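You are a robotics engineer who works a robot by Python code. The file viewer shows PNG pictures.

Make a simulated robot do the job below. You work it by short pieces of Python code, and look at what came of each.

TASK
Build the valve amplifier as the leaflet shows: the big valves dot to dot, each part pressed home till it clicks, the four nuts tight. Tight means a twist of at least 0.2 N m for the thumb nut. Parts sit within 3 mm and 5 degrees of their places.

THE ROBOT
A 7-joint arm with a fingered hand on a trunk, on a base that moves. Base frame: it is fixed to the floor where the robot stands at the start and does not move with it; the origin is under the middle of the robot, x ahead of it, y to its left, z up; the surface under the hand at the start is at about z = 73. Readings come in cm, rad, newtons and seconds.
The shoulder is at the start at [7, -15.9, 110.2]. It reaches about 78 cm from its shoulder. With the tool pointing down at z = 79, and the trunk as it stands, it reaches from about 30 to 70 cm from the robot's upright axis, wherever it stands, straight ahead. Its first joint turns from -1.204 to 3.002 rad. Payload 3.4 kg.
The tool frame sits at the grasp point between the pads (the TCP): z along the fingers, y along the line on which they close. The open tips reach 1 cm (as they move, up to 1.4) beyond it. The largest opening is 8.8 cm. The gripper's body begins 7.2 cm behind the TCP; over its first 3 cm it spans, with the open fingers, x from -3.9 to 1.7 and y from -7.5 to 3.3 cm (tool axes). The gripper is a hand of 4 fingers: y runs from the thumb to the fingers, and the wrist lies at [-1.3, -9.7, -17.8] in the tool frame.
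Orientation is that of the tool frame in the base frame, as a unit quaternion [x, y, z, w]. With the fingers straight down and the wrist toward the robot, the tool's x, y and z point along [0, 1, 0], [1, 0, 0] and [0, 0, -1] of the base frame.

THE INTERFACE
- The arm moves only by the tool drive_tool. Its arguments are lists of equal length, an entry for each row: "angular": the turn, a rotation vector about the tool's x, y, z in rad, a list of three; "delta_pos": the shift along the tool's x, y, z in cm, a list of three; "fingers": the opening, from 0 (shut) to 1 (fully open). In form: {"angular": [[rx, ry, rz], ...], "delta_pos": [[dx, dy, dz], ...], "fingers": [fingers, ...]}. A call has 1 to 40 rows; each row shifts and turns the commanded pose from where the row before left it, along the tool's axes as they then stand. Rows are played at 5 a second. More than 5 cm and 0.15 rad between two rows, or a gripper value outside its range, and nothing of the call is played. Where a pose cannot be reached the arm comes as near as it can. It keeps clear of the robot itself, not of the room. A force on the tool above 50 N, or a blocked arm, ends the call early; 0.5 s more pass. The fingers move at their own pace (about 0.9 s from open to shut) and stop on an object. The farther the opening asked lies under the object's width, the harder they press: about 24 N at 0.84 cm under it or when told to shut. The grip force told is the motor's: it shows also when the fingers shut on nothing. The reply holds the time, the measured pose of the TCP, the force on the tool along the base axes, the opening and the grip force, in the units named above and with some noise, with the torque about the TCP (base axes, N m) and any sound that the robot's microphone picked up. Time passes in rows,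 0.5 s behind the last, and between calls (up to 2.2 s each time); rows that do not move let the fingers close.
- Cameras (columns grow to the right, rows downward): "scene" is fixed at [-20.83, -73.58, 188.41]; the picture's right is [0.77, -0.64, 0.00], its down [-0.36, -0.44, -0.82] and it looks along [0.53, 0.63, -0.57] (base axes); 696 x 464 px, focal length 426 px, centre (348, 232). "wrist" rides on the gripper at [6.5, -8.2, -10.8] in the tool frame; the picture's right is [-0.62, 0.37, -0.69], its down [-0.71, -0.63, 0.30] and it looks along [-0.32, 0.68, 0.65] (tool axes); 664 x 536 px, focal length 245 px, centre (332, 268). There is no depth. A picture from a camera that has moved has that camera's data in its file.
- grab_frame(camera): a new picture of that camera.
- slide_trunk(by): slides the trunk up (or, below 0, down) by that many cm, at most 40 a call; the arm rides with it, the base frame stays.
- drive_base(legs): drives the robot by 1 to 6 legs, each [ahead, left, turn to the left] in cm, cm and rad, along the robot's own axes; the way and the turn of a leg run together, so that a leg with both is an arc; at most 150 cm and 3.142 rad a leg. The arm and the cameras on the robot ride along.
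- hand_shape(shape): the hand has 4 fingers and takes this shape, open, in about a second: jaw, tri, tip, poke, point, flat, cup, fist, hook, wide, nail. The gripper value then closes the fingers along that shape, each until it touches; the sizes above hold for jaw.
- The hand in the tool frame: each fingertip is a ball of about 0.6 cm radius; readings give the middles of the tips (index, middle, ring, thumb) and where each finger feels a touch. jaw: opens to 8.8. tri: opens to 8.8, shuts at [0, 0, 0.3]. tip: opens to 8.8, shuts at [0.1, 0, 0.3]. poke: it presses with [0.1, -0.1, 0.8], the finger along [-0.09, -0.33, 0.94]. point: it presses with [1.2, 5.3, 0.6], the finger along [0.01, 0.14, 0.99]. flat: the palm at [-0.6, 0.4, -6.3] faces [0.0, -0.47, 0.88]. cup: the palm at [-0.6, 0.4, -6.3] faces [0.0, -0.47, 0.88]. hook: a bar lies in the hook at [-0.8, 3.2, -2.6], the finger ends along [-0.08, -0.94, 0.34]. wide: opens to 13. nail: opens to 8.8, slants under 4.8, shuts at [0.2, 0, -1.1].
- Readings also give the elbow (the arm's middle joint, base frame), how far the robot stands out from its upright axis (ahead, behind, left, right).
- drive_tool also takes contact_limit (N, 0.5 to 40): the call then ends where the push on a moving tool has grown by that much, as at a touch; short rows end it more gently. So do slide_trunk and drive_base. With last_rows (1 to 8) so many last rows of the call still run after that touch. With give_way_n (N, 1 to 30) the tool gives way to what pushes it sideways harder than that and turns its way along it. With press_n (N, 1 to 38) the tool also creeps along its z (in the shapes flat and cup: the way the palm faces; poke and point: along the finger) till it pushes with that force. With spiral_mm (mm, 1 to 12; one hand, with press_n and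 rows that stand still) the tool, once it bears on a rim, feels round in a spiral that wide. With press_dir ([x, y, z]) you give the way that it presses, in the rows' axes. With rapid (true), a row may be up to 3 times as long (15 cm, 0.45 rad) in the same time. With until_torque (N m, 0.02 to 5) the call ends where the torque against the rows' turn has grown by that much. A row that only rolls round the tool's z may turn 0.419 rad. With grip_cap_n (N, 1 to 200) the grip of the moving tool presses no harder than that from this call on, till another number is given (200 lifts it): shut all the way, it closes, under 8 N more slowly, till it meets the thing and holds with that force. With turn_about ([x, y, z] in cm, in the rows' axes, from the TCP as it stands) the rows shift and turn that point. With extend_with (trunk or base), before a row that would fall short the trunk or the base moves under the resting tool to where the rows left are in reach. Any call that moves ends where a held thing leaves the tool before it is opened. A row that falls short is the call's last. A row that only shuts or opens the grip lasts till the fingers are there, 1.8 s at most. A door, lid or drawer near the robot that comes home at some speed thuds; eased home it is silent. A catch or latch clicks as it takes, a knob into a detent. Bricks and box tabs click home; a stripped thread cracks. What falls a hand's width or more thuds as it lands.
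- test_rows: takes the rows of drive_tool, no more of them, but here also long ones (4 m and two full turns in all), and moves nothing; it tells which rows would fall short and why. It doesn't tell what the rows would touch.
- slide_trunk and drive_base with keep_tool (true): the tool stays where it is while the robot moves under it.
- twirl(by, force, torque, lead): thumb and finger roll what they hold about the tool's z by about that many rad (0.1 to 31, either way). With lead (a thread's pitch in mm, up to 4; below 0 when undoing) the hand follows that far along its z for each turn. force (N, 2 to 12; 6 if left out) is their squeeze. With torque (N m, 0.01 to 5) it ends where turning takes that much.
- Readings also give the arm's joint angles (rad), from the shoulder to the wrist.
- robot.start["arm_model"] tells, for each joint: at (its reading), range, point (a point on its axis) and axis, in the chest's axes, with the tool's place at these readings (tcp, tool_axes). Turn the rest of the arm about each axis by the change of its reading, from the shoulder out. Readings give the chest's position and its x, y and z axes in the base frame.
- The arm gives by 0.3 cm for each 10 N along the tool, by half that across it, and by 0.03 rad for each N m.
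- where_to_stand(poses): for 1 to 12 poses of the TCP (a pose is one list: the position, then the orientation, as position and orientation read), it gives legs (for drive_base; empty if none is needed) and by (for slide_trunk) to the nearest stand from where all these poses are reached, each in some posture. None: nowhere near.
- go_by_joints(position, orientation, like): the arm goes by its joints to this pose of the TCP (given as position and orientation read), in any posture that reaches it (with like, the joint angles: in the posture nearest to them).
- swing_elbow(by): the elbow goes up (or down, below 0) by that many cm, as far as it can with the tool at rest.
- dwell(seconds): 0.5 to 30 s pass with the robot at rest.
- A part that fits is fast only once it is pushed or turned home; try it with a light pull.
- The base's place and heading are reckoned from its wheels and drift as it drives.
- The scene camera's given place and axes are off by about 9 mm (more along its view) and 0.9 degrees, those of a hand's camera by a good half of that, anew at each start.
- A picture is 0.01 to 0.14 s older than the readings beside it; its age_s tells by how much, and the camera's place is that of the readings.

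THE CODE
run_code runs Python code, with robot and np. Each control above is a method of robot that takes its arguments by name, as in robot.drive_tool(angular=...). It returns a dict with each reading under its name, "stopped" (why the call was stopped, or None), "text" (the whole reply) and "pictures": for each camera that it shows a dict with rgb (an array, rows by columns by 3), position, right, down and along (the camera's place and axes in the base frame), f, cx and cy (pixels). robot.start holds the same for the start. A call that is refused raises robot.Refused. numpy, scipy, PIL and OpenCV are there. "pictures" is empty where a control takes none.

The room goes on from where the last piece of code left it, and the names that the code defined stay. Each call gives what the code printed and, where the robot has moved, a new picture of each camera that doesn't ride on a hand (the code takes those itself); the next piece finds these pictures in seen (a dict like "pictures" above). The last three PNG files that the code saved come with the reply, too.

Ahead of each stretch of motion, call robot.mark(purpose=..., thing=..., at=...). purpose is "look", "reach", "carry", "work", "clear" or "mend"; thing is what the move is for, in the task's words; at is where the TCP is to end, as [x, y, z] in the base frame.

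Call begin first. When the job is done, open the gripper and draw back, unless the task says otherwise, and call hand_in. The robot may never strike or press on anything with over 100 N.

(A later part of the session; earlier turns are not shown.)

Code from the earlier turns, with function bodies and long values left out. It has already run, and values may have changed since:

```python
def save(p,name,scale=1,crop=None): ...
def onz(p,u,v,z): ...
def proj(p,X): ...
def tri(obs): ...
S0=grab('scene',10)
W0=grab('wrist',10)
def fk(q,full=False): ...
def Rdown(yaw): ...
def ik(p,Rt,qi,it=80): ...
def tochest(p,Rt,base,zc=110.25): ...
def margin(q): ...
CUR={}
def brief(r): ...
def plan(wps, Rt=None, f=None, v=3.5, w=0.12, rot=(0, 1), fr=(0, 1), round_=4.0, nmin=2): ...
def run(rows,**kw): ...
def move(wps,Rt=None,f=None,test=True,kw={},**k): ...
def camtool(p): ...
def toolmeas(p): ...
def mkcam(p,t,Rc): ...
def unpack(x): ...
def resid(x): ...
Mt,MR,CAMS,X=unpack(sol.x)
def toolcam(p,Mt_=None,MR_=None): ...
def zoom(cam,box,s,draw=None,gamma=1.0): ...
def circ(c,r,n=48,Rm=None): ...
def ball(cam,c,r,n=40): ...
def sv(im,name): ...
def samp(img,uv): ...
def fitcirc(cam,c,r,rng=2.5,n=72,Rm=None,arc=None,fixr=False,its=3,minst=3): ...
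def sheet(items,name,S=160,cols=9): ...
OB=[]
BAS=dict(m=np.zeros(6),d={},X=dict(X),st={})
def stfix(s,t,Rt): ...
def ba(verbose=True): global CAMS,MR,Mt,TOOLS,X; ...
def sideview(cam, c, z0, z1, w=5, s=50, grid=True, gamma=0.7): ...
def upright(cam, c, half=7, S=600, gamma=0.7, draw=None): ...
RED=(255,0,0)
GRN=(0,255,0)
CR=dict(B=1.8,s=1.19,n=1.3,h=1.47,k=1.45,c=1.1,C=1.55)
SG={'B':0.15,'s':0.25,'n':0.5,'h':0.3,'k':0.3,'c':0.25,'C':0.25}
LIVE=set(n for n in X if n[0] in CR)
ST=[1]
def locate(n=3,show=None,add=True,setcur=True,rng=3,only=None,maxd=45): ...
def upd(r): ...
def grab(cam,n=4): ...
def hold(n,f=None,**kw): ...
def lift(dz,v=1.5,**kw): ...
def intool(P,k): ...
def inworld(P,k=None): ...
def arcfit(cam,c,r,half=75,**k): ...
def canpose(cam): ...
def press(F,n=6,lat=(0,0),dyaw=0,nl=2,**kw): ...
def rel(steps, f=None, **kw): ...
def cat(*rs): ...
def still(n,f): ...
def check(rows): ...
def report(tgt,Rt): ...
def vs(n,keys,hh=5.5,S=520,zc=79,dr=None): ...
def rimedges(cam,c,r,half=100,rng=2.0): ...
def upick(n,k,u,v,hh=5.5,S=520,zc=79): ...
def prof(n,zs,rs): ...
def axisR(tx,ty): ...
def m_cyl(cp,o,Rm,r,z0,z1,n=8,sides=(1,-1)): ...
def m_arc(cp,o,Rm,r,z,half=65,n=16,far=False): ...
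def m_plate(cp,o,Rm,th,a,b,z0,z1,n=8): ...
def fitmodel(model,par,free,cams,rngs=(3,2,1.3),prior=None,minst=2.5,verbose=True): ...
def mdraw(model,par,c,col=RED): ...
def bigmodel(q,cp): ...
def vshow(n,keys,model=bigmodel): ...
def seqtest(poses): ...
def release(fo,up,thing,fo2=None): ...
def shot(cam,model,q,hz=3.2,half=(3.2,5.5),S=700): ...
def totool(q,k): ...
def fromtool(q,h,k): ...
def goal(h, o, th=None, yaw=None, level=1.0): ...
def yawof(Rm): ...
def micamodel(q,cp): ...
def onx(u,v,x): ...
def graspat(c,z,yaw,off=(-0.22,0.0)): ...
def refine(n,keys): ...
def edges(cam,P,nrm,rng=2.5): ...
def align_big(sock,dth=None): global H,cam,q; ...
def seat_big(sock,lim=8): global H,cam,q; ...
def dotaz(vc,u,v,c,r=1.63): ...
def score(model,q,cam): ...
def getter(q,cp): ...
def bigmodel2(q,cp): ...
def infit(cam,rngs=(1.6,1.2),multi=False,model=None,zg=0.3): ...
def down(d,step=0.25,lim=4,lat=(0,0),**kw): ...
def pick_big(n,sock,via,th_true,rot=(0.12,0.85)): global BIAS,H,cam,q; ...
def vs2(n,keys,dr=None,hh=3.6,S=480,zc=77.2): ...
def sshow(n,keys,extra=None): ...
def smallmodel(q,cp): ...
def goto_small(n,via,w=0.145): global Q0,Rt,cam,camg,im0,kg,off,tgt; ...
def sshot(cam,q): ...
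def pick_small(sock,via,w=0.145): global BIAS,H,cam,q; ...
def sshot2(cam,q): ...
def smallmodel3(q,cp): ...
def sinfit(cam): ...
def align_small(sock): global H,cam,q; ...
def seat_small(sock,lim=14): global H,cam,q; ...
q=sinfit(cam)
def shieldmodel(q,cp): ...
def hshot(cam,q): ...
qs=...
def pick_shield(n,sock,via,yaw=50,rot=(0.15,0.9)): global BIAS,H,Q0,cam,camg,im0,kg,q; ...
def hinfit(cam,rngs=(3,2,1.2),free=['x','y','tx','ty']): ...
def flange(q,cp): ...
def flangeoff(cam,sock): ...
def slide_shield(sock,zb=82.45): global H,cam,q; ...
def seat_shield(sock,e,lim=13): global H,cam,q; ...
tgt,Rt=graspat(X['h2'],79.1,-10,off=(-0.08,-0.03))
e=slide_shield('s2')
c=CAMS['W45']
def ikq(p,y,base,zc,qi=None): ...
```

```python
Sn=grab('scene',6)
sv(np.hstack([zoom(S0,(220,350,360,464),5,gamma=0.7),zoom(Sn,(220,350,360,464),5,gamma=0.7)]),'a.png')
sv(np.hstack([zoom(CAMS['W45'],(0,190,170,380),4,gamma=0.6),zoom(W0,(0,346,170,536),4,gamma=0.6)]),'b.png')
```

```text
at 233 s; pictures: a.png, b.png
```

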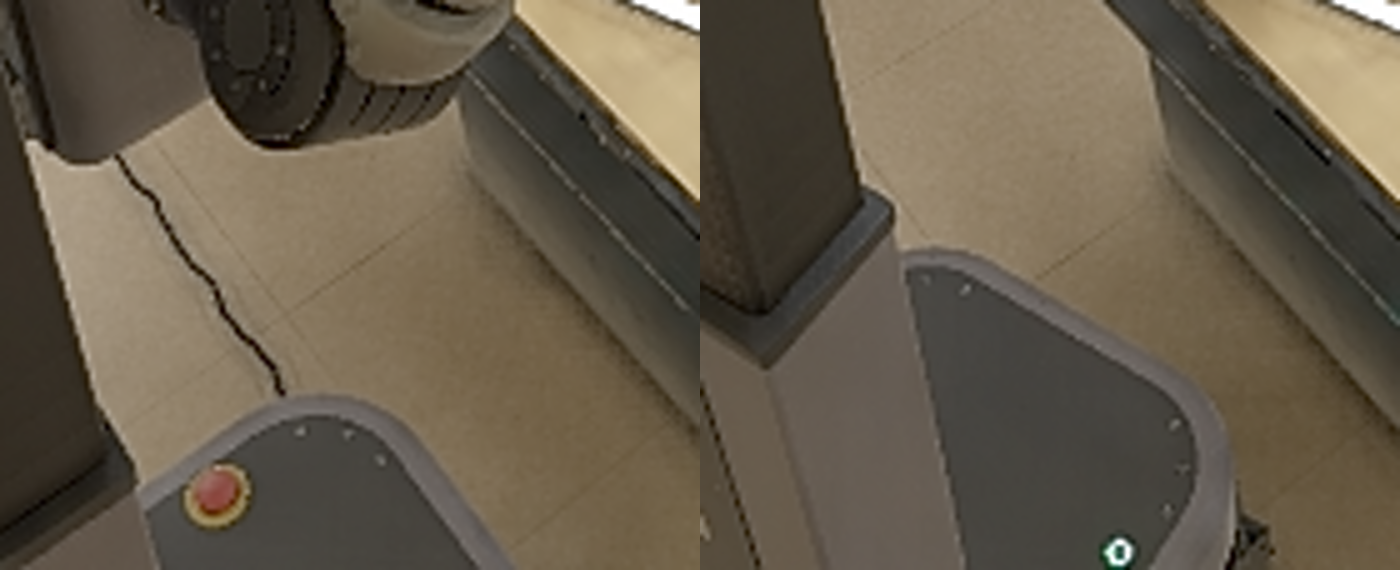

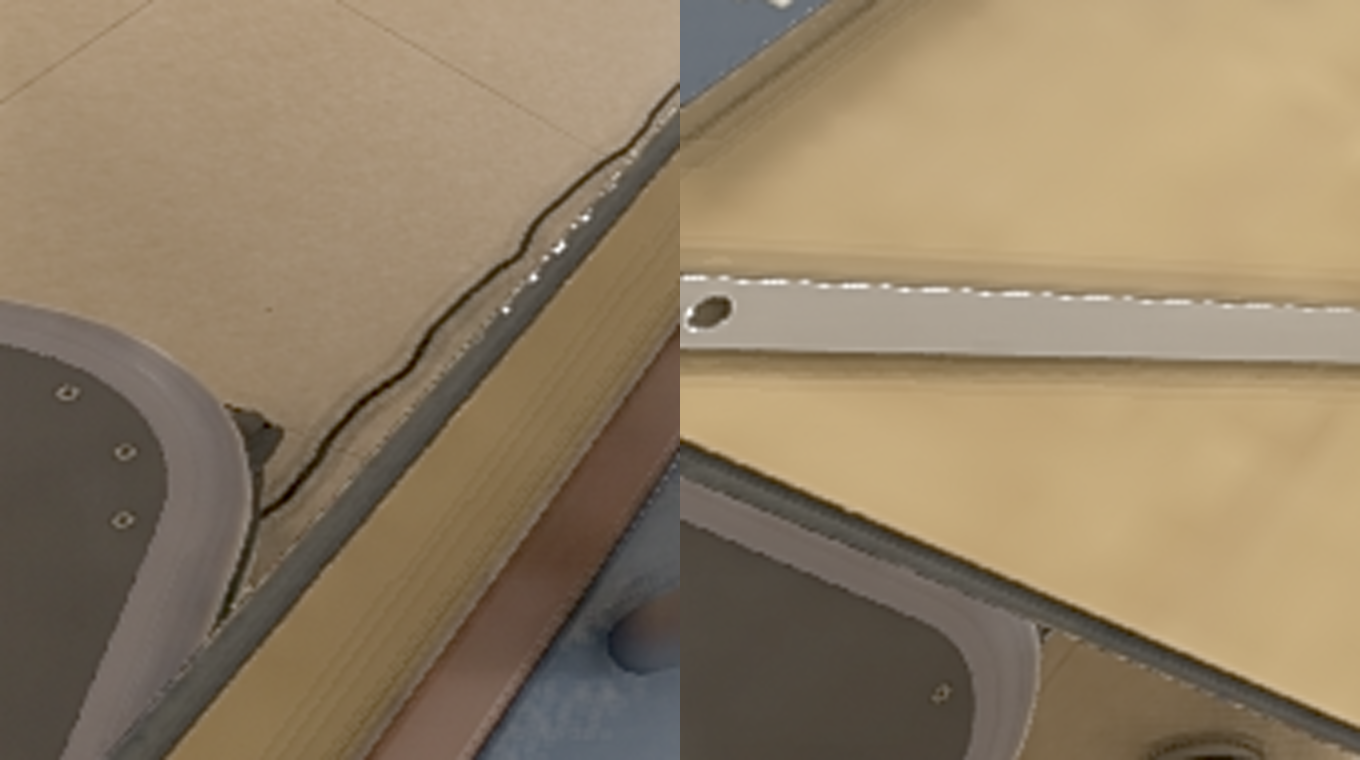

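```python
release(0.48,10.5,'shield',0.53)
def drive(dx,dy,dth=0.0,st=None,**kw):
    th=CUR['r']['robot x, y, heading'][2]
    leg=[dx*np.cos(th)+dy*np.sin(th),-dx*np.sin(th)+dy*np.cos(th),dth]
    r=robot.drive_base(legs=[[float(a) for a in leg]],**kw)
    old=ST[0];ST[0]=st;BAS['st'][st]=BAS['st'].get(old,np.zeros(3)).copy();upd(r);brief(r);print(r['robot x, y, heading'],r['chest position']);return r
robot.mark(purpose='reach',thing='third shield',at=[59.3,45.3,79.1])
drive(0.4,13.5,st=2)
cam=locate(rng=4,show='b.png');save(cam,'w.png',2)
```

```text
stopped: None | clock=236.7 position=[51.8, 18.7, 96.05] contact_force=[0.0, -0.3, -0.5] wrist_torque=[-0.01, -0.01, 0.0] width=4.52 grasp_force=0.0 joint angles=[2.765, 0.466, 0.236, 2.218, 1.534, 0.208, -2.124] yaw=44.6 zaxis [ 0.01   0.004 -1.   ]
   > joints allow a turn about the tool's z of: [0.0, 0.0]
stopped: None | clock=238.4 position=[52.06, 32.14, 96.07] contact_force=[-0.1, -0.4, 0.5] wrist_torque=[-0.02, 0.01, 0.02] width=4.52 grasp_force=0.2 joint angles=[2.763, 0.468, 0.236, 2.218, 1.534, 0.209, -2.124] yaw=44.6 zaxis [ 0.01   0.004 -1.   ]
[5.57, 26.11, 0.356] [5.3, 26.05, 110.55]
W74 tool [52.07 32.28 96.06] corr [ 0.072  0.119 -0.024  0.    -0.     0.   ] marks [('d3', [0.1, -0.2]), ('h3', [-0.1, -0.0]), ('k1', [-0.0, 0.1]), ('k2', [0.0, 0.1]), ('n4', [-0.1, 0.1])]
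at 238 s; pictures: scene, b.png, w.png
```

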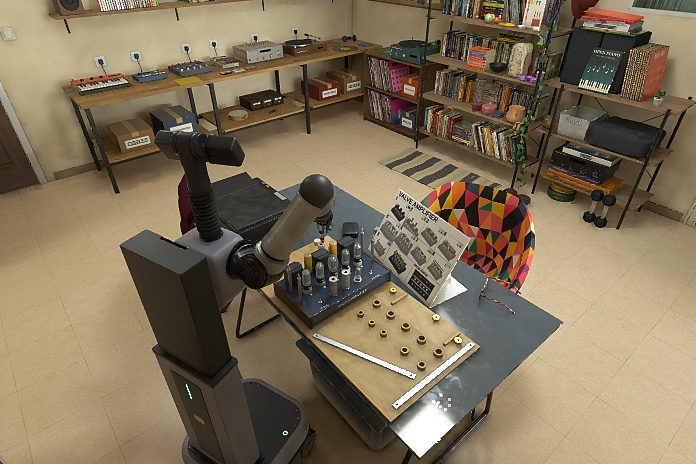

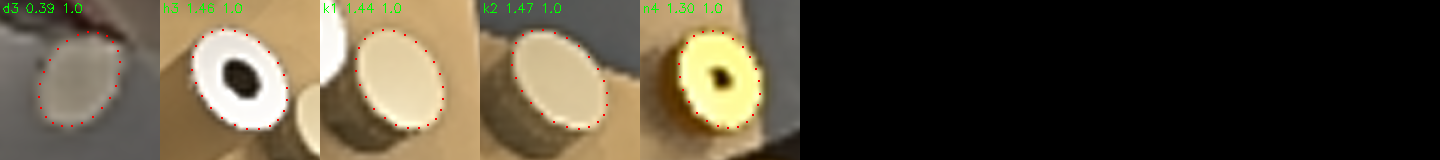

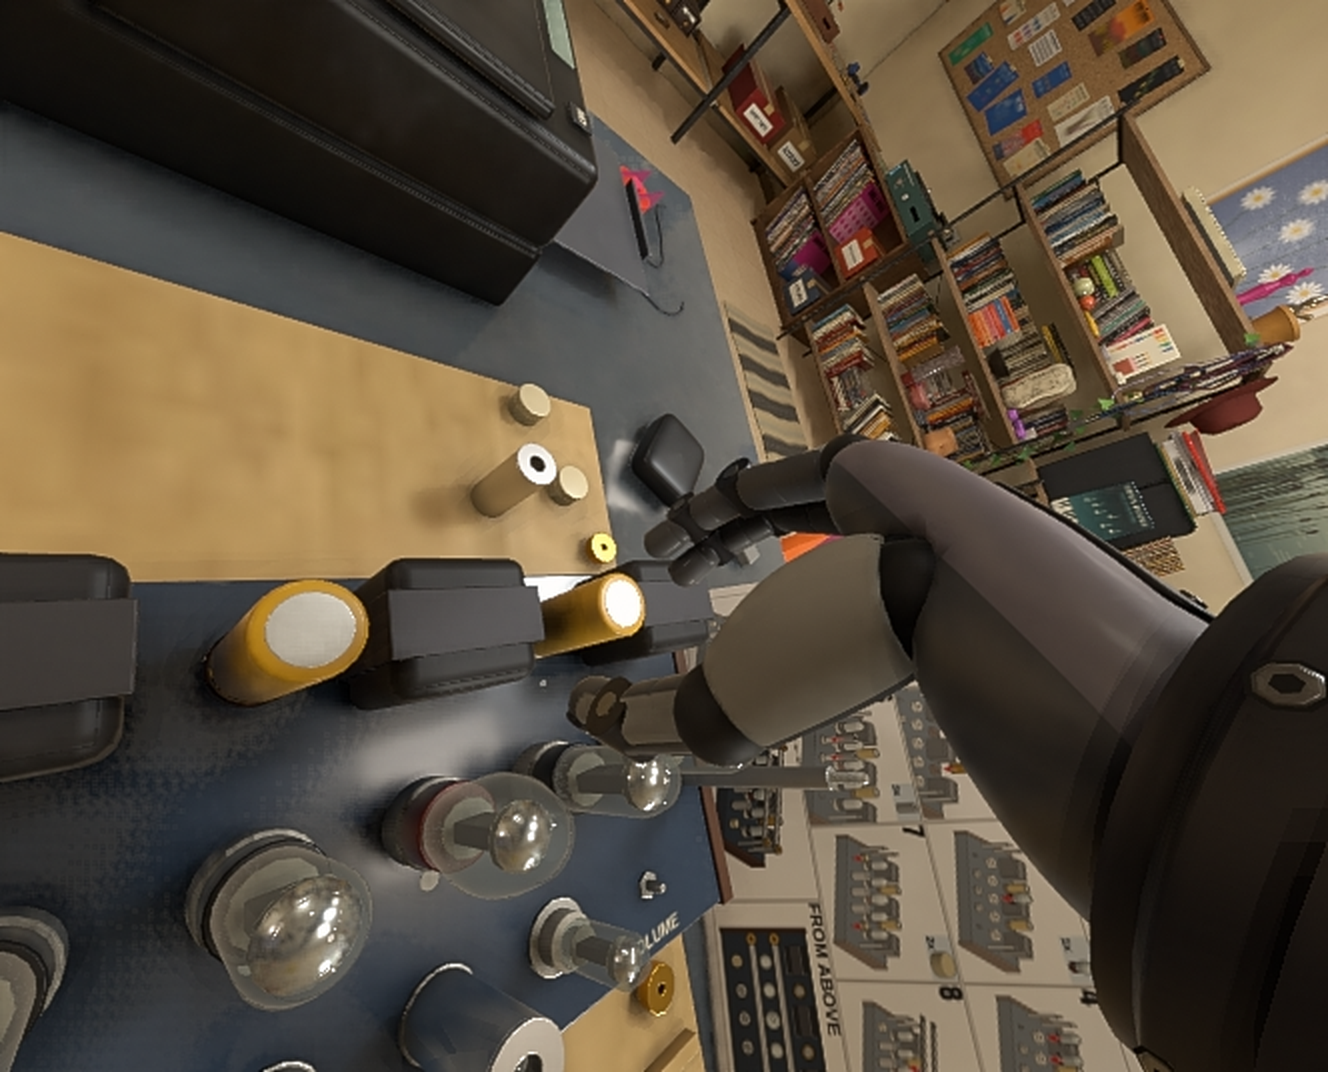

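```python
def addmark(n,guess,keys,rng=3,mininl=0.85,tol=0.5):
    r=CR[n[0]];X[n]=np.array(guess,float);got=[]
    for k in keys:
        c=CAMS[k]
        if (X[n]-c['position'])@c['along']<2: continue
        uv=proj(c,X[n])
        if not(5<uv[0]<659 and 5<uv[1]<531): continue
        f=fitcirc(c,X[n],r,rng,minst=4)
        if f and f['inl']>mininl and abs(f['r']-r)<0.06 and np.linalg.norm(f['c']-X[n])<tol and k in TOOLS:
            OB.append((k,n,f['uv'],SG[n[0]]));got.append(k)
    print(n,got)
    if len(got)>=2: LIVE.add(n)
inba={o[0] for o in OB};KS=[k for k in CAMS if k in inba and k[1:].isdigit() and int(k[1:])>=24]
addmark('c1',X['C1']+[0,0,7.9],KS);addmark('c2',X['C2']+[0,0,7.9],KS)
LIVE-= {'C1','C2'}
ba(False);print(X['c1'],X['c2'])
k=cam['key'];CUR['p'],CUR['R']=[a.copy() for a in TOOLS[k]]
tgt,Rt=graspat(X['h3'],79.1,10,off=(-0.12,-0.03))
move([tgt+[-0.5,-1,16],tgt+[0,0,5]],Rt,0.53,v=4,w=0.145,rot=(0,0.7),round_=6)
cam=locate();save(cam,'w.png',2);print(CUR['r']['elbow'])
```

```text
c1 ['W24', 'W25', 'W40', 'W41', 'W66', 'W74']
c2 ['W24', 'W25', 'W30', 'W31', 'W35', 'W36']
mount [-0.3774 -0.0887  0.1681  0.0047  0.0041 -0.0064] sd [0.0206 0.0223 0.0716 0.0008 0.0007 0.0007] cost 68.4 n 730 stances {0: array([-0.088,  0.004,  0.004]), 2: array([0.094, 0.115, 0.   ])}
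outliers []
[45.18511114 33.62285239 89.53104587] [57.28821332 33.93582979 89.53561467]
stopped: None | clock=241.4 position=[59.32, 45.07, 84.04] contact_force=[-0.5, 0.4, 0.7] wrist_torque=[0.0, 0.01, -0.02] width=4.53 grasp_force=0.0 joint angles=[2.136, -0.054, 0.442, 1.588, 1.415, 0.557, -1.223] yaw=10.2 zaxis [-0.     0.003 -1.   ]
   > joints allow a turn about the tool's z of: [1.571, -2.269]
   rows 9 err [ 0.05 -0.17 -0.06] rot err [0.003 0.    0.004]
W75 tool [59.32 45.32 84.09] corr [-0.033  0.085 -0.007  0.     0.     0.   ] marks [('h3', [-0.1, 0.2]), ('k1', [0.0, -0.1]), ('k2', [-0.1, -0.2]), ('n4', [-0.2, 0.2])]
[39.55, 24.89, 123.23]
at 241 s; pictures: scene, w.png
```

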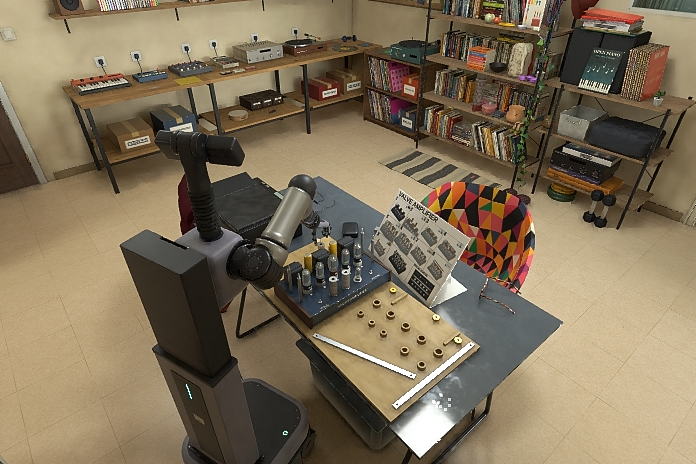

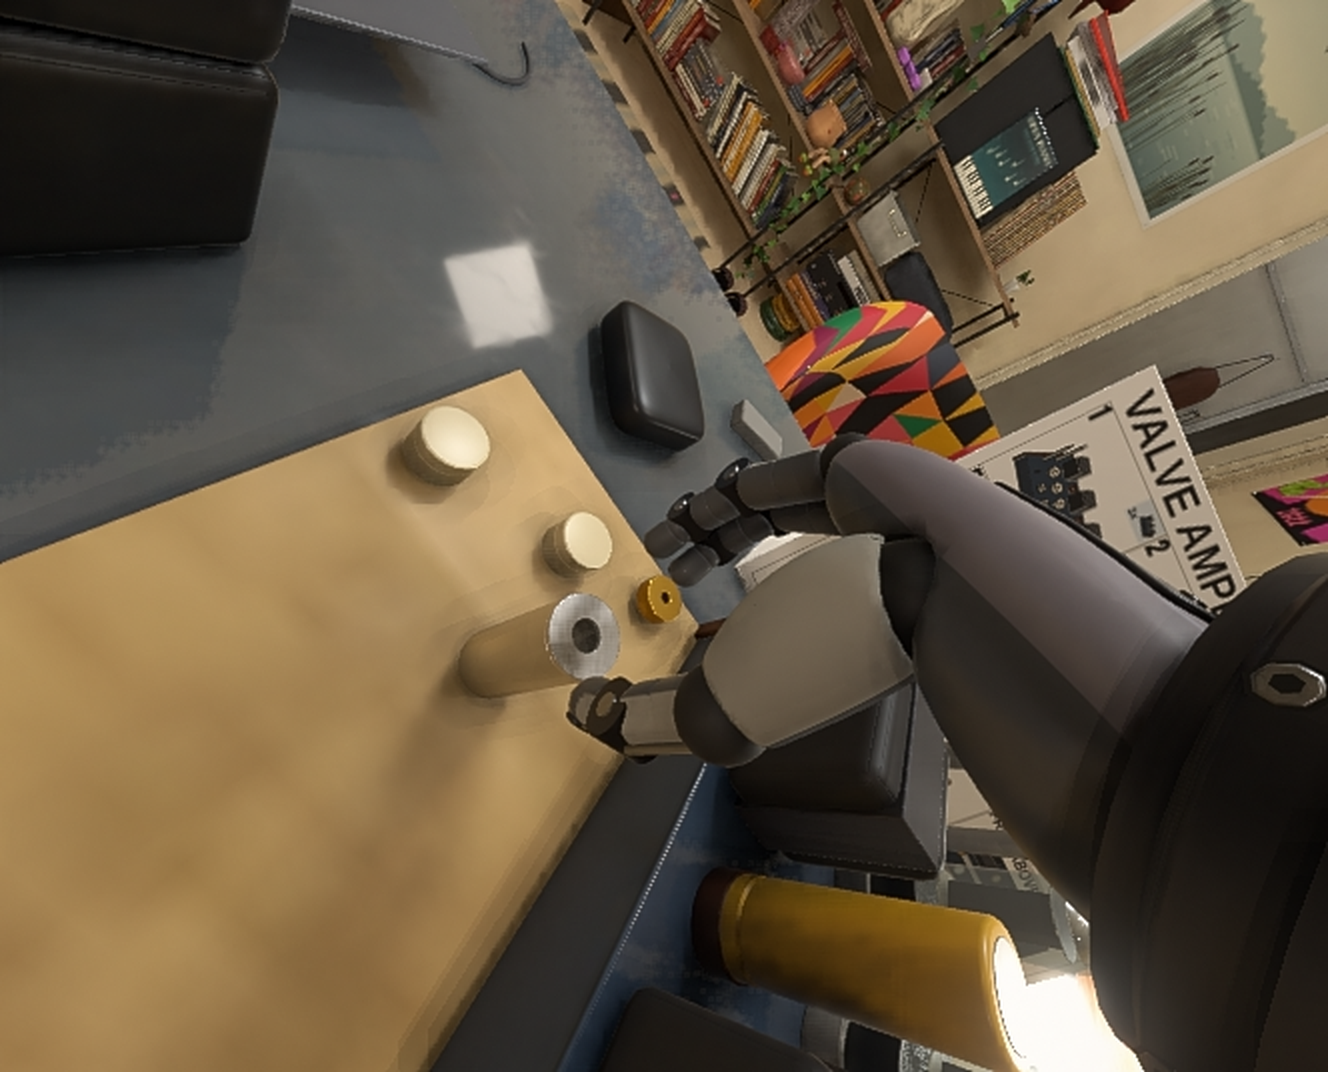

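```python
seqtest([((59.3,45.2,79),10),((59.3,45,98),15),((59,30,99),25),((57.4,18.9,97),35),((57.4,18.9,85),35)])
move([tgt],Rt,0.53,v=2.2)
camg=locate();kg=camg['key']
Q0=fitmodel(shieldmodel,dict(qs,x=X['h3'][0],y=X['h3'][1]),['x','y'],[camg],rngs=(2,1.3));off=intool([Q0['x'],Q0['y'],78.8],kg);print('offset',off);im0=hshot(camg,Q0)
assert np.linalg.norm(off[:2]-[-0.12,-0.03])<0.3
H=totool(Q0,kg);hold(2,0.0,grip_cap_n=16);LIVE.discard('h3')
tgt,Rt=goal(H,np.r_[X['s3'][:2],88.3],yaw=35)
robot.mark(purpose='carry',thing='third shield',at=(tgt-[0,0,7.6]).tolist())
p=CUR['p'].copy()
a=plan([p+[0,0,19.5],tgt+[0.5,0,5.8],tgt],Rt,v=3.8,w=0.145,rot=(0.3,0.9));check(a);run(a);report(tgt,Rt)
cam=locate();save(cam,'w.png',2);q=hinfit(cam);sv(np.hstack([im0,hshot(cam,q)]),'a.png')
```

```text
every row is in reach
stopped: None | clock=242.7 position=[59.4, 45.29, 79.03] contact_force=[-0.3, 0.0, -1.7] wrist_torque=[-0.02, 0.03, -0.01] width=4.53 grasp_force=0.0 joint angles=[2.002, -0.098, 0.401, 1.511, 1.297, 0.55, -1.096] yaw=9.7 zaxis [ 0.    -0.003 -1.   ]
   > joints allow a turn about the tool's z of: [1.396, -2.094]
   rows 4 err [ 0.13  0.05 -0.07] rot err [-0.003 -0.    -0.004]
W76 tool [59.44 45.4  79.14] corr [ 0.009  0.017  0.042  0.    -0.    -0.   ] marks [('k1', [0.2, -0.1]), ('k2', [-0.1, -0.3]), ('n4', [0.2, 0.7])]
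{'x': '59.354±0.006', 'y': '45.264±0.004'} inl 0.79
offset [-0.12218959 -0.10429212  0.33800743]
stopped: None | clock=244.6 position=[59.38, 45.3, 79.07] contact_force=[1.1, -0.4, 0.2] wrist_torque=[0.02, 0.04, -0.04] width=2.18 grasp_force=11.8 joint angles=[2.004, -0.098, 0.403, 1.511, 1.299, 0.55, -1.098] yaw=9.8 zaxis [-0.001 -0.004 -1.   ]
   > mean force: [-0.09, 0.02, 0.06]
   > touch: [[0.45, 1.06, 0.31], [-0.7, 1.2, 0.27], -, [-0.06, -1.51, 0.08]]
   > joints allow a turn about the tool's z of: [1.396, -2.094]
stopped: None | clock=249.0 position=[57.1, 18.58, 93.15] contact_force=[0.4, -0.1, -0.5] wrist_torque=[-0.02, 0.0, -0.01] width=1.87 grasp_force=15.9 joint angles=[2.899, 1.1, 0.038, 2.14, 1.482, 0.559, -2.564] yaw=35.0 zaxis [ 0.003 -0.004 -1.   ]
   > touch: [[0.5, 1.04, 0.29], [-0.7, 1.29, 0.26], -, [-0.12, -1.38, 0.18]]
   > joints allow a turn about the tool's z of: [6.283, -0.175]
   err [-0.06 -0.27 -0.07] rot err [-0.    -0.001 -0.   ]
W77 tool [57.15 18.83 93.12] corr [-0.056  0.099 -0.024  0.     0.     0.   ] marks [('c2', [-0.0, 0.1]), ('d2', [0.0, -0.0]), ('d3', [-0.0, -0.0]), ('d4', [-0.1, 0.0]), ('d5', [-0.0, -0.1]), ('n1', [0.1, -0.0])]
{'x': '57.133±0.013', 'y': '18.619±0.009', 'tx': '0.027±0.002', 'ty': '-0.026±0.002'} inl 0.62
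base in tool [-0.15 -0.14  4.92] was [-0.11 -0.1   4.92] axis at grip [-0.34 -0.1   0.3 ] z 88.20242224951576
at 249 s; pictures: scene, w.png, a.png
```

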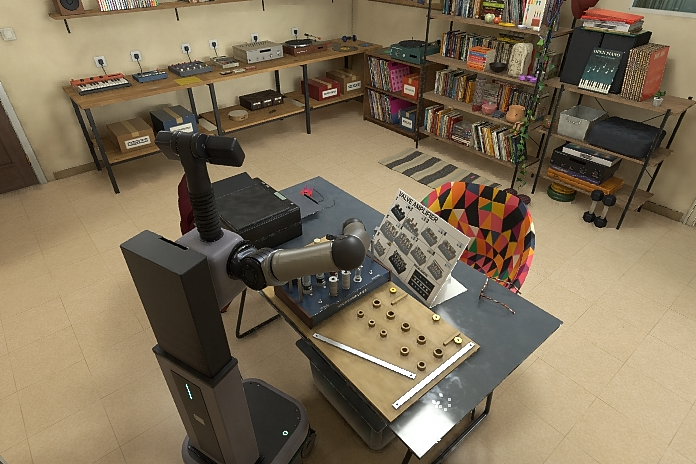

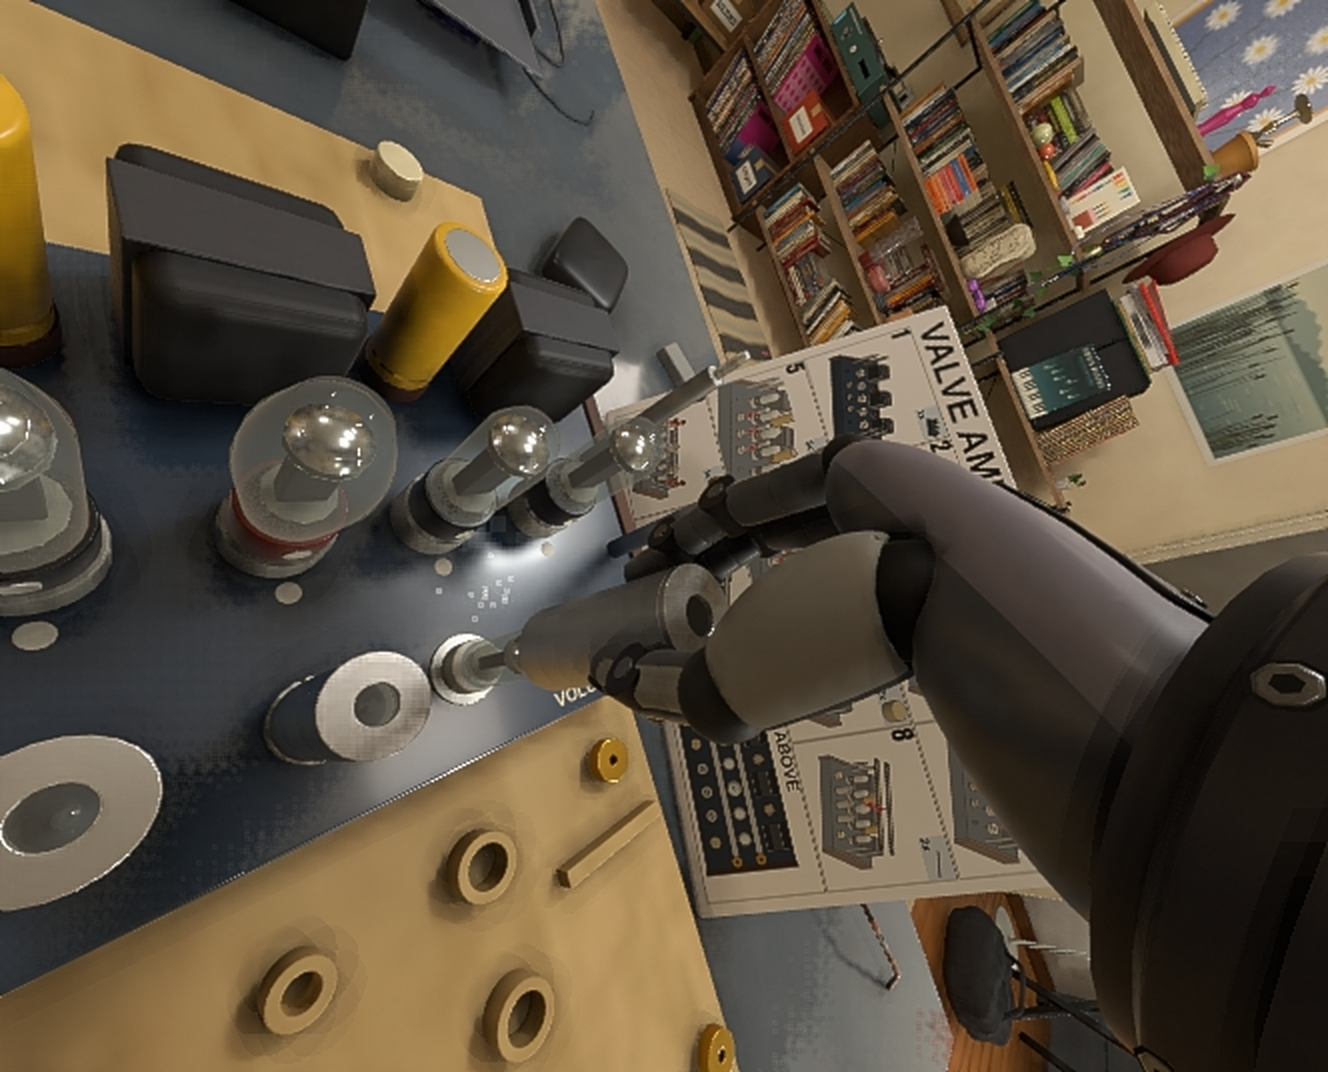

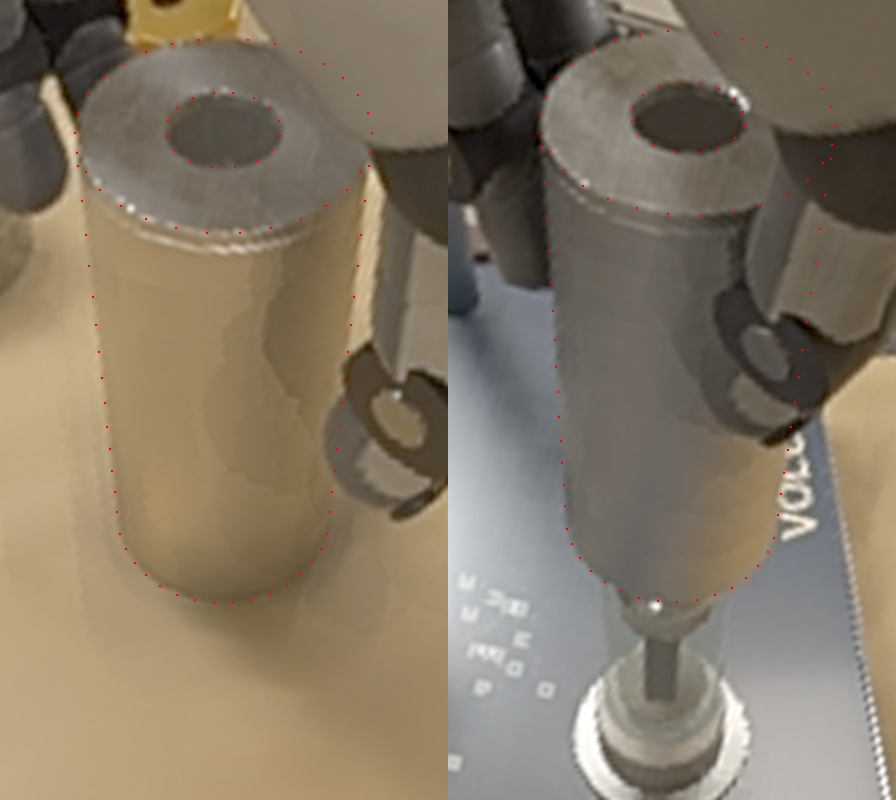

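```python
e=slide_shield('s3')
assert CUR['r']['stopped'] is None and np.linalg.norm(X['s3'][:2]+e-[q['x'],q['y']])<0.22
r=seat_shield('s3',e)
```

```text
stopped: None | clock=252.0 position=[57.01, 18.92, 87.53] contact_force=[0.0, 1.2, 0.3] wrist_torque=[-0.02, -0.01, 0.02] width=1.91 grasp_force=16.2 joint angles=[2.655, 1.126, 0.115, 2.143, 1.093, 0.504, -2.262] yaw=34.3 zaxis [ 0.027 -0.026 -0.999]
   > touch: [[0.43, 0.98, 0.3], [-0.55, 1.26, 0.35], -, [0.03, -1.49, 0.17]]
   > joints allow a turn about the tool's z of: [5.76, -0.175]
   err [-0.02 -0.11  0.17] rot err [ 0.004  0.002 -0.002]
W78 tool [57.14 19.15 87.49] corr [-0.004  0.063 -0.016  0.001  0.    -0.   ] marks [('c2', [0.3, 0.2]), ('d3', [-0.1, -0.2]), ('d4', [0.1, 0.1]), ('d5', [-0.1, -0.0]), ('k2', [0.0, -0.0]), ('n1', [-0.3, -0.1])]
{'x': '57.279±0.017', 'y': '18.799±0.008', 'tx': '-0.007±0.003', 'ty': '0.006±0.002'} inl 0.64
base in tool [-0.18 -0.12  4.92] was [-0.15 -0.14  4.92] axis at grip [-0.31 -0.1   0.3 ] z 82.57551015171174
socket [57.2352379  18.80844853 81.9797906 ]
flange seen off by [-0.025 -0.04 ]
stopped: stopped in row 14: the force on the tool changed by as much as was asked; the commanded pose now lies on the row's line, as far along as the tool got | clock=255.3 position=[57.05, 19.05, 85.57] contact_force=[0.7, -0.1, 3.6] wrist_torque=[-0.02, -0.01, -0.03] width=1.9 grasp_force=19.9 joint angles=[2.557, 1.152, 0.161, 2.133, 0.969, 0.497, -2.182] yaw=34.4 zaxis [ 0.036 -0.021 -0.999]
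   > touch: [[0.58, 0.86, 0.31], [-0.65, 1.15, 0.28], -, [-0.03, -1.42, 0.25]]
   > joints allow a turn about the tool's z of: [5.76, -0.175]
   > heard: snap
   > stopped in row 14: the force on the tool changed by as much as was asked; the commanded pose now lies on the row's line, as far along as the tool got
W79 tool [57.11 19.2  85.57] corr [ 0.019  0.016 -0.031  0.     0.    -0.   ] marks [('c2', [0.4, 0.3]), ('d3', [-0.1, -0.1]), ('d4', [0.1, 0.1]), ('d5', [-0.2, -0.1]), ('n1', [-0.1, -0.1])]
{'x': '57.423±0.021', 'y': '18.790±0.010', 'tx': '-0.006±0.003', 'ty': '0.003±0.002'} inl 0.52
base in tool [-0.33 -0.05  4.93] was [-0.18 -0.12  4.92] axis at grip [-0.47  0.01  0.3 ] z 80.66033923240278
gap -0.0796607675972183
at 255 s; pictures: scene, a.png
```

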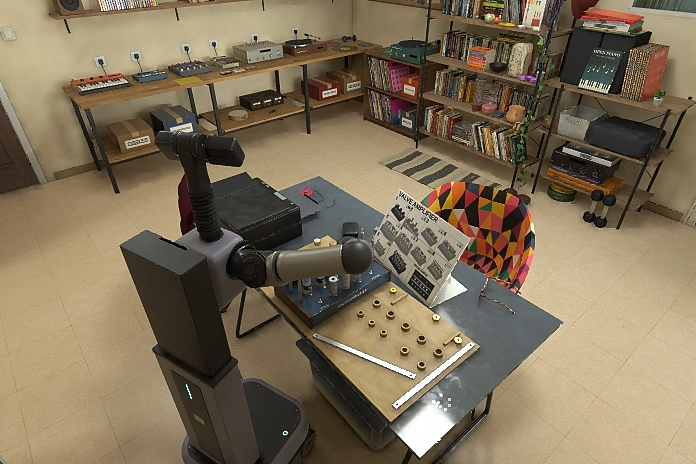

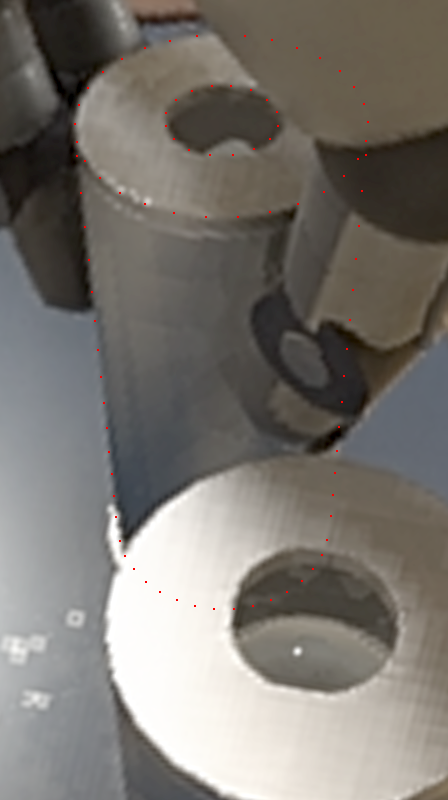

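```python
ba(False)
PV,_=tri([(CAMS['W48'],282/2,124/2),(CAMS['W64'],232/2,195/2),(CAMS['W33'],169/2,486/2),(CAMS['W30'],568/2,832/2)]);print(PV,_)
PT_,_=tri([(CAMS['W61'],339/2,676/2),(CAMS['W66'],302/2,693/2),(CAMS['W45'],408/2,887/2),(CAMS['W47'],441/2,903/2),(CAMS['W40'],256/2,927/2)]);print(PT_,_)
def shaftmodel(q,cp):
    o=np.array([q['x'],q['y'],q['z']]);Rm=np.eye(3)
    return m_cyl(cp,o,Rm,q['r'],-0.95,-0.2,n=8)+m_arc(cp,o,Rm,q['r']-0.05,0,half=60,n=8,far=True)
SV=fitmodel(shaftmodel,dict(x=PV[0],y=PV[1],z=PV[2],r=0.3),['x','y','z','r'],[CAMS[k] for k in ('W48','W49','W64','W33','W34','W30','W31')],rngs=(2,1.3))
STo=fitmodel(shaftmodel,dict(x=PT_[0],y=PT_[1],z=SV['z'],r=SV['r']),['x','y','z'],[CAMS[k] for k in ('W61','W62','W45','W46','W47','W40','W41')],rngs=(2,1.3))
def up(k,c,half,S,dr): return upright(CAMS[k],c,half,S,gamma=0.75,draw=dr)[0]
r1=np.hstack([up(k,[SV['x'],SV['y'],81.2],1.5,380,mdraw(shaftmodel,SV,CAMS[k])) for k in ('W48','W49','W64','W34')])
r2=np.hstack([up(k,[STo['x'],STo['y'],81.2],1.5,380,mdraw(shaftmodel,STo,CAMS[k])) for k in ('W62','W46','W47','W41')])
r3=np.hstack([up(k,X[n]-[0,0,1],2.3,380,[(circ(X[n],1.46),RED),(circ([*X[n][:2],74.22],1.46),GRN)]) for k,n in (('W75','k2'),('W76','k2'),('W76','k1'),('W30','k1'))])
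sv(np.vstack([r1,r2,r3]),'a.png');print(X['k1'],X['k2'])
```

```text
mount [-0.376  -0.0866  0.1674  0.0046  0.0041 -0.0064] sd [0.0203 0.022  0.0713 0.0007 0.0007 0.0006] cost 72.0 n 768 stances {0: array([-0.088,  0.002,  0.004]), 2: array([0.071, 0.179, 0.   ])}
outliers []
[63.61536879 18.59874776 81.92190219] [array([ 0. , -0.1]), array([0.5, 0.3]), array([-0.7,  0.5]), array([0.2, 0.1])]
[39.17286423 18.05170608 82.03852491] [array([ 0.3, -0.1]), array([0.3, 0.3]), array([0.1, 0.9]), array([ 0.2, -1. ]), array([-1.1, -0.2])]
{'x': '63.633±0.004', 'y': '18.552±0.002', 'z': '81.890±0.011', 'r': '0.290±0.002'} inl 0.71
{'x': '39.240±0.003', 'y': '18.033±0.002', 'z': '81.765±0.017'} inl 0.90
[66.05130096 46.93241171 76.22561926] [63.28801158 53.98833501 76.2266157 ]
at 255 s; pictures: a.png
```

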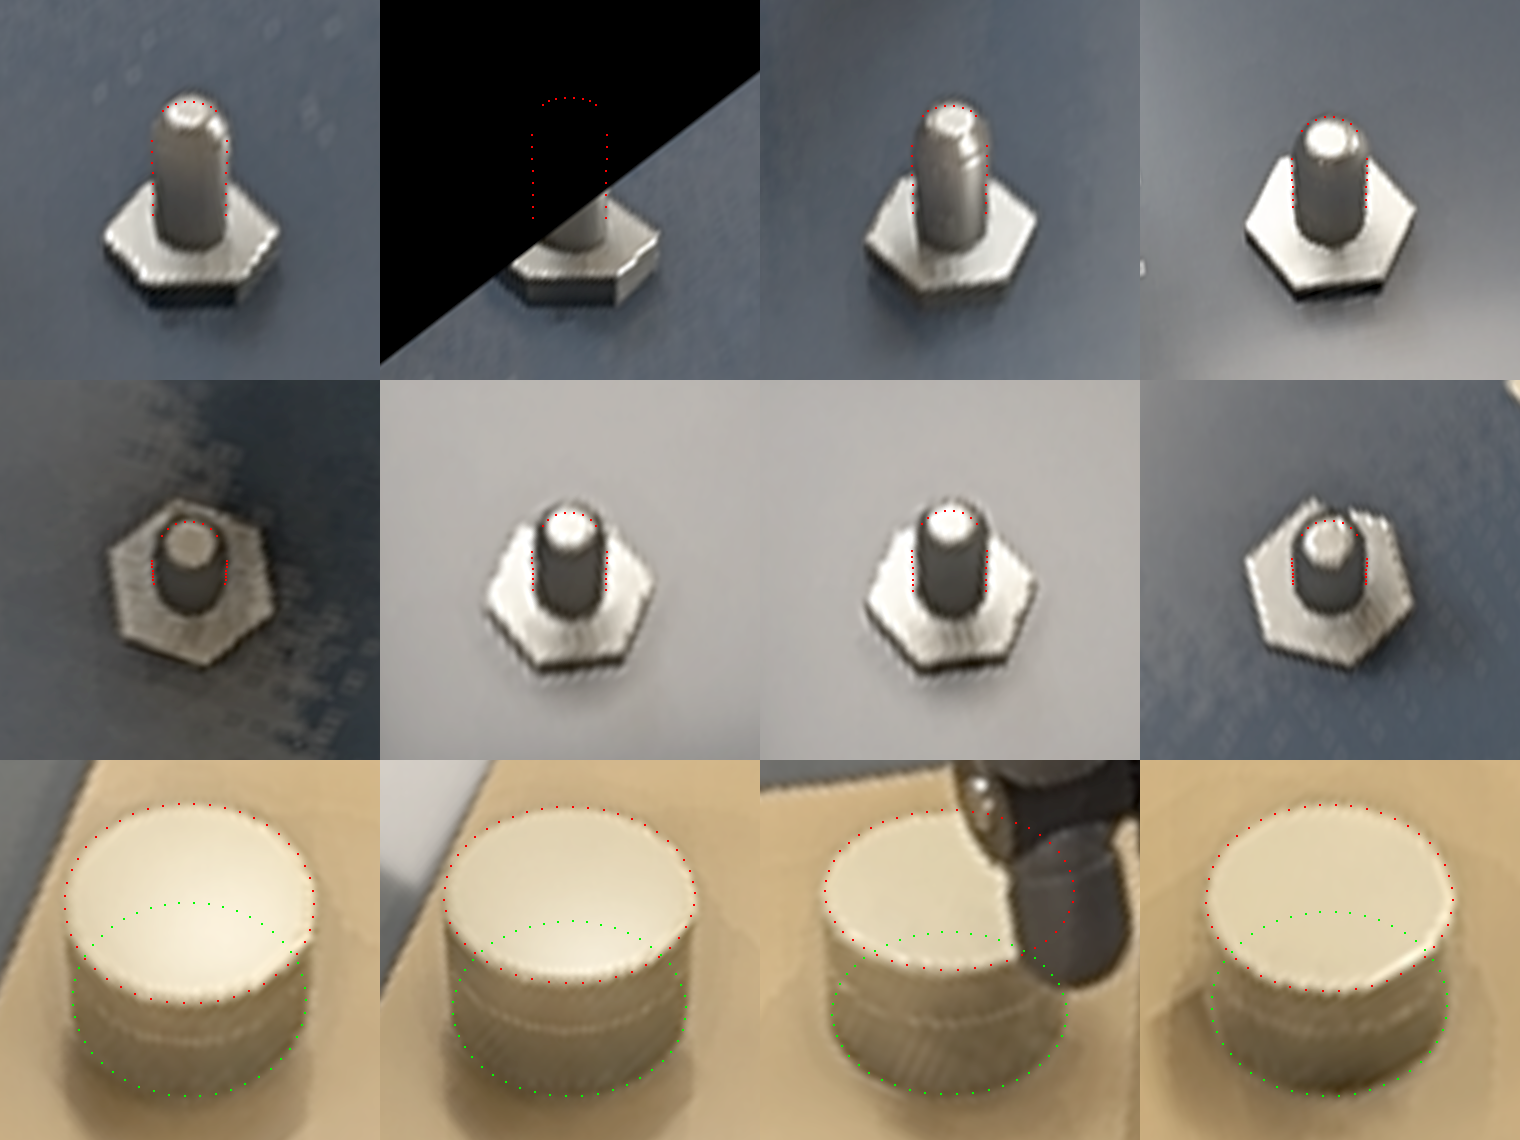

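```python
for y in (45,55,65):
    seqtest([((57.2,19,94),34),((60,40,95),25),((63.3,54,88),20),((63.3,54,75.6),20),((63.3,52,92),20),((62,30,95),35),((63.5,18.6,92),y),((63.6,18.6,82),y)])
release(0.47,8.0,'third shield')
tgt,Rt=graspat(X['k2'],75.65,20,off=(-0.12,-0.03))
robot.mark(purpose='reach',thing='knob',at=tgt.tolist())
move([(58.5,28,94.5),(61.5,45,93),tgt+[0,0,11],tgt+[0,0,4]],Rt,0.53,v=4.2,w=0.145,rot=(0,0.7))
cam=locate();save(cam,'w.png',2);print(CUR['r']['elbow'])
```

```text
would fall short: row 7, 8 (row 7: joint 7 at its end (1 is at the shoulder); short by 1.7 cm and 0.035 rad; another posture of the arm reaches the last pose; with extend_with the robot looks for a place from which the rows are in reach)
would fall short: row 7, 8 (row 7: joint 7 at its end (1 is at the shoulder); short by 4.8 cm and 0.157 rad; another posture of the arm reaches the last pose; with extend_with the robot looks for a place from which the rows are in reach)
would fall short: row 7, 8 (row 7: joint 7 at its end (1 is at the shoulder); short by 6.6 cm and 0.297 rad; another posture of the arm reaches the last pose; with extend_with the robot looks for a place from which the rows are in reach)
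stopped: None | clock=258.0 position=[57.03, 18.86, 93.69] contact_force=[1.0, -0.8, -0.5] wrist_torque=[-0.02, 0.01, 0.03] width=4.14 grasp_force=0.0 joint angles=[2.909, 1.016, 0.016, 2.162, 1.44, 0.518, -2.471] yaw=34.5 zaxis [ 0.03  -0.029 -0.999]
   > joints allow a turn about the tool's z of: [6.283, 0.0]
stopped: None | clock=262.1 position=[63.12, 54.04, 79.83] contact_force=[-0.2, 1.0, -0.2] wrist_torque=[0.04, -0.01, 0.02] width=4.59 grasp_force=0.1 joint angles=[1.724, -0.099, 0.677, 0.981, 1.527, 0.627, -1.798] yaw=20.4 zaxis [-0.001  0.006 -1.   ]
   > joints allow a turn about the tool's z of: [0.698, -0.524]
   rows 14 err [-0.09  0.11  0.18] rot err [0.006 0.001 0.007]
W80 tool [63.24 54.21 79.87] corr [ 0.02  -0.024  0.012 -0.    -0.     0.   ] marks [('k2', [0.3, 0.1]), ('n4', [-0.0, -0.1])]
[41.53, 27.64, 112.82]
at 262 s; pictures: scene, w.png
```

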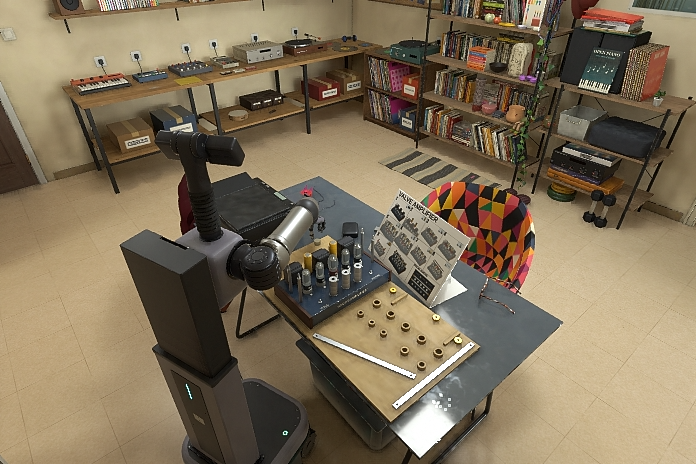

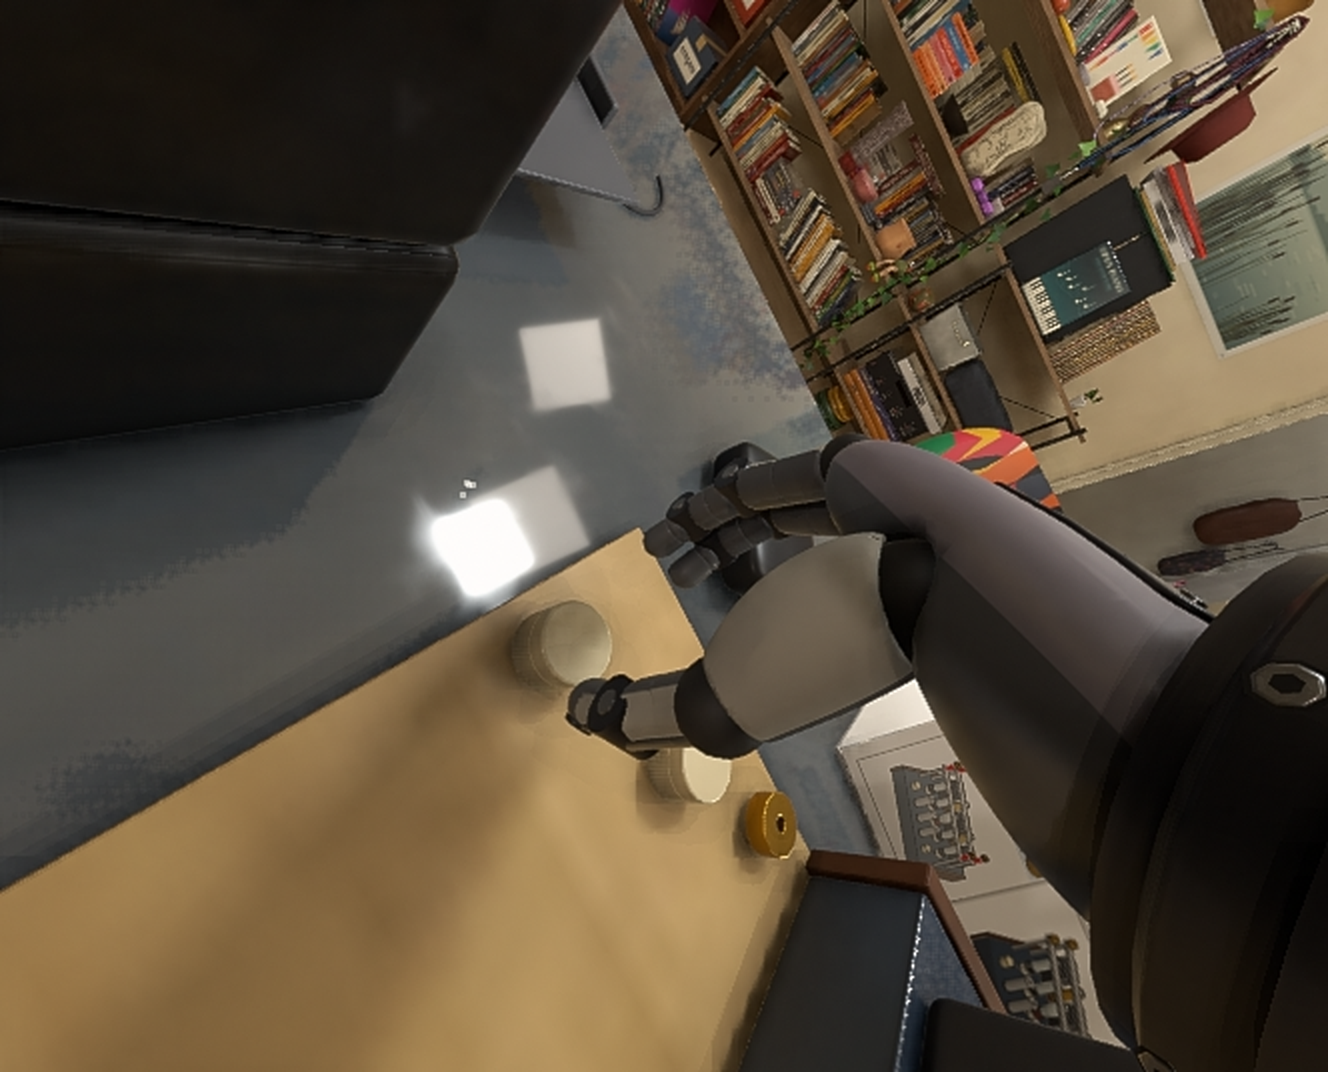

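```python
move([tgt],Rt,0.53,v=2.0)
camg=locate();kg=camg['key']
def knobmodel(q,cp):
    o=np.array([q['x'],q['y'],q['z']]);Rm=axisR(q['tx'],q['ty'])
    return m_cyl(cp,o,Rm,1.5,0.2,1.7,n=6)+m_arc(cp,o,Rm,1.48,0,half=75,n=16)+m_arc(cp,o,Rm,1.45,2.0,half=175,n=36)
def kshot(cam,q): return shot(cam,knobmodel,q,hz=0.2,half=(2.8,3.2),S=640)
Q0=fitmodel(knobmodel,dict(x=X['k2'][0],y=X['k2'][1],z=74.22,tx=0,ty=0,th=0),['x','y'],[camg],rngs=(2,1.3));off=intool([Q0['x'],Q0['y'],75.3],kg);print('offset',off);im0=kshot(camg,Q0);sv(im0,'a.png')
for y in (30,35,40):
    seqtest([((63.3,52,92),20),((62,30,95),30),((63.5,18.6,92),y),((63.6,18.6,82),y)])
base=(5.4,26.1,0.356)
for zc in (110.5,116,121):
    q_=np.array(CUR['r']['joint angles']);out=[]
    for p,y in [((63.3,52,92),20),((62,40,95),25),((62,30,95),35),((63.5,18.6,92),45),((63.5,18.6,87),55),((63.6,18.6,82),55)]:
        m,q_=ikq(p,y,base,zc,q_);out.append((m,q_.tolist()))
    print(zc,out[-3:])
```

```text
stopped: None | clock=263.4 position=[63.05, 53.99, 75.52] contact_force=[1.3, -0.1, -0.4] wrist_torque=[0.02, -0.03, 0.0] width=4.59 grasp_force=0.0 joint angles=[1.592, -0.145, 0.648, 0.846, 1.497, 0.6, -1.794] yaw=19.6 zaxis [-0.001 -0.004 -1.   ]
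   > joints allow a turn about the tool's z of: [0.524, -0.349]
   rows 4 err [-0.16  0.06 -0.13] rot err [-0.004  0.001 -0.006]
W81 tool [63.26 54.23 75.49] corr [ 0.086  0.038 -0.043  0.     0.     0.   ] marks [('k1', [-0.1, 0.1]), ('k2', [0.7, 0.1]), ('n4', [-0.4, -0.6])]
{'x': '63.259±0.012', 'y': '54.003±0.006'} inl 0.67
offset [-0.20884531 -0.08058737  0.19481894]
every row is in reach
every row is in reach
every row is in reach
110.5 [('no', [1.88, 1.33, 1.19, 1.79, 1.61, 0.83, -3.0]), ('no', [1.3, 1.3, 1.71, 1.68, 1.67, 0.84, -3.0]), ('no', [1.13, 1.26, 1.77, 1.63, 1.63, 0.74, -3.0])]
116 [('no', [1.87, 1.29, 1.02, 1.77, 1.58, 0.65, -3.0]), ('no', [1.15, 1.26, 1.73, 1.63, 1.64, 0.72, -3.0]), ('no', [0.97, 1.19, 1.83, 1.53, 1.61, 0.65, -3.0])]
121 [('0.70', [2.27, 0.72, 0.04, 1.71, 0.77, -0.13, -1.83]), ('0.92', [2.04, 0.76, 0.16, 1.55, 0.65, -0.25, -1.92]), ('1.03', [1.81, 0.8, 0.33, 1.43, 0.63, -0.23, -1.97])]
at 263 s; pictures: scene, a.png
```

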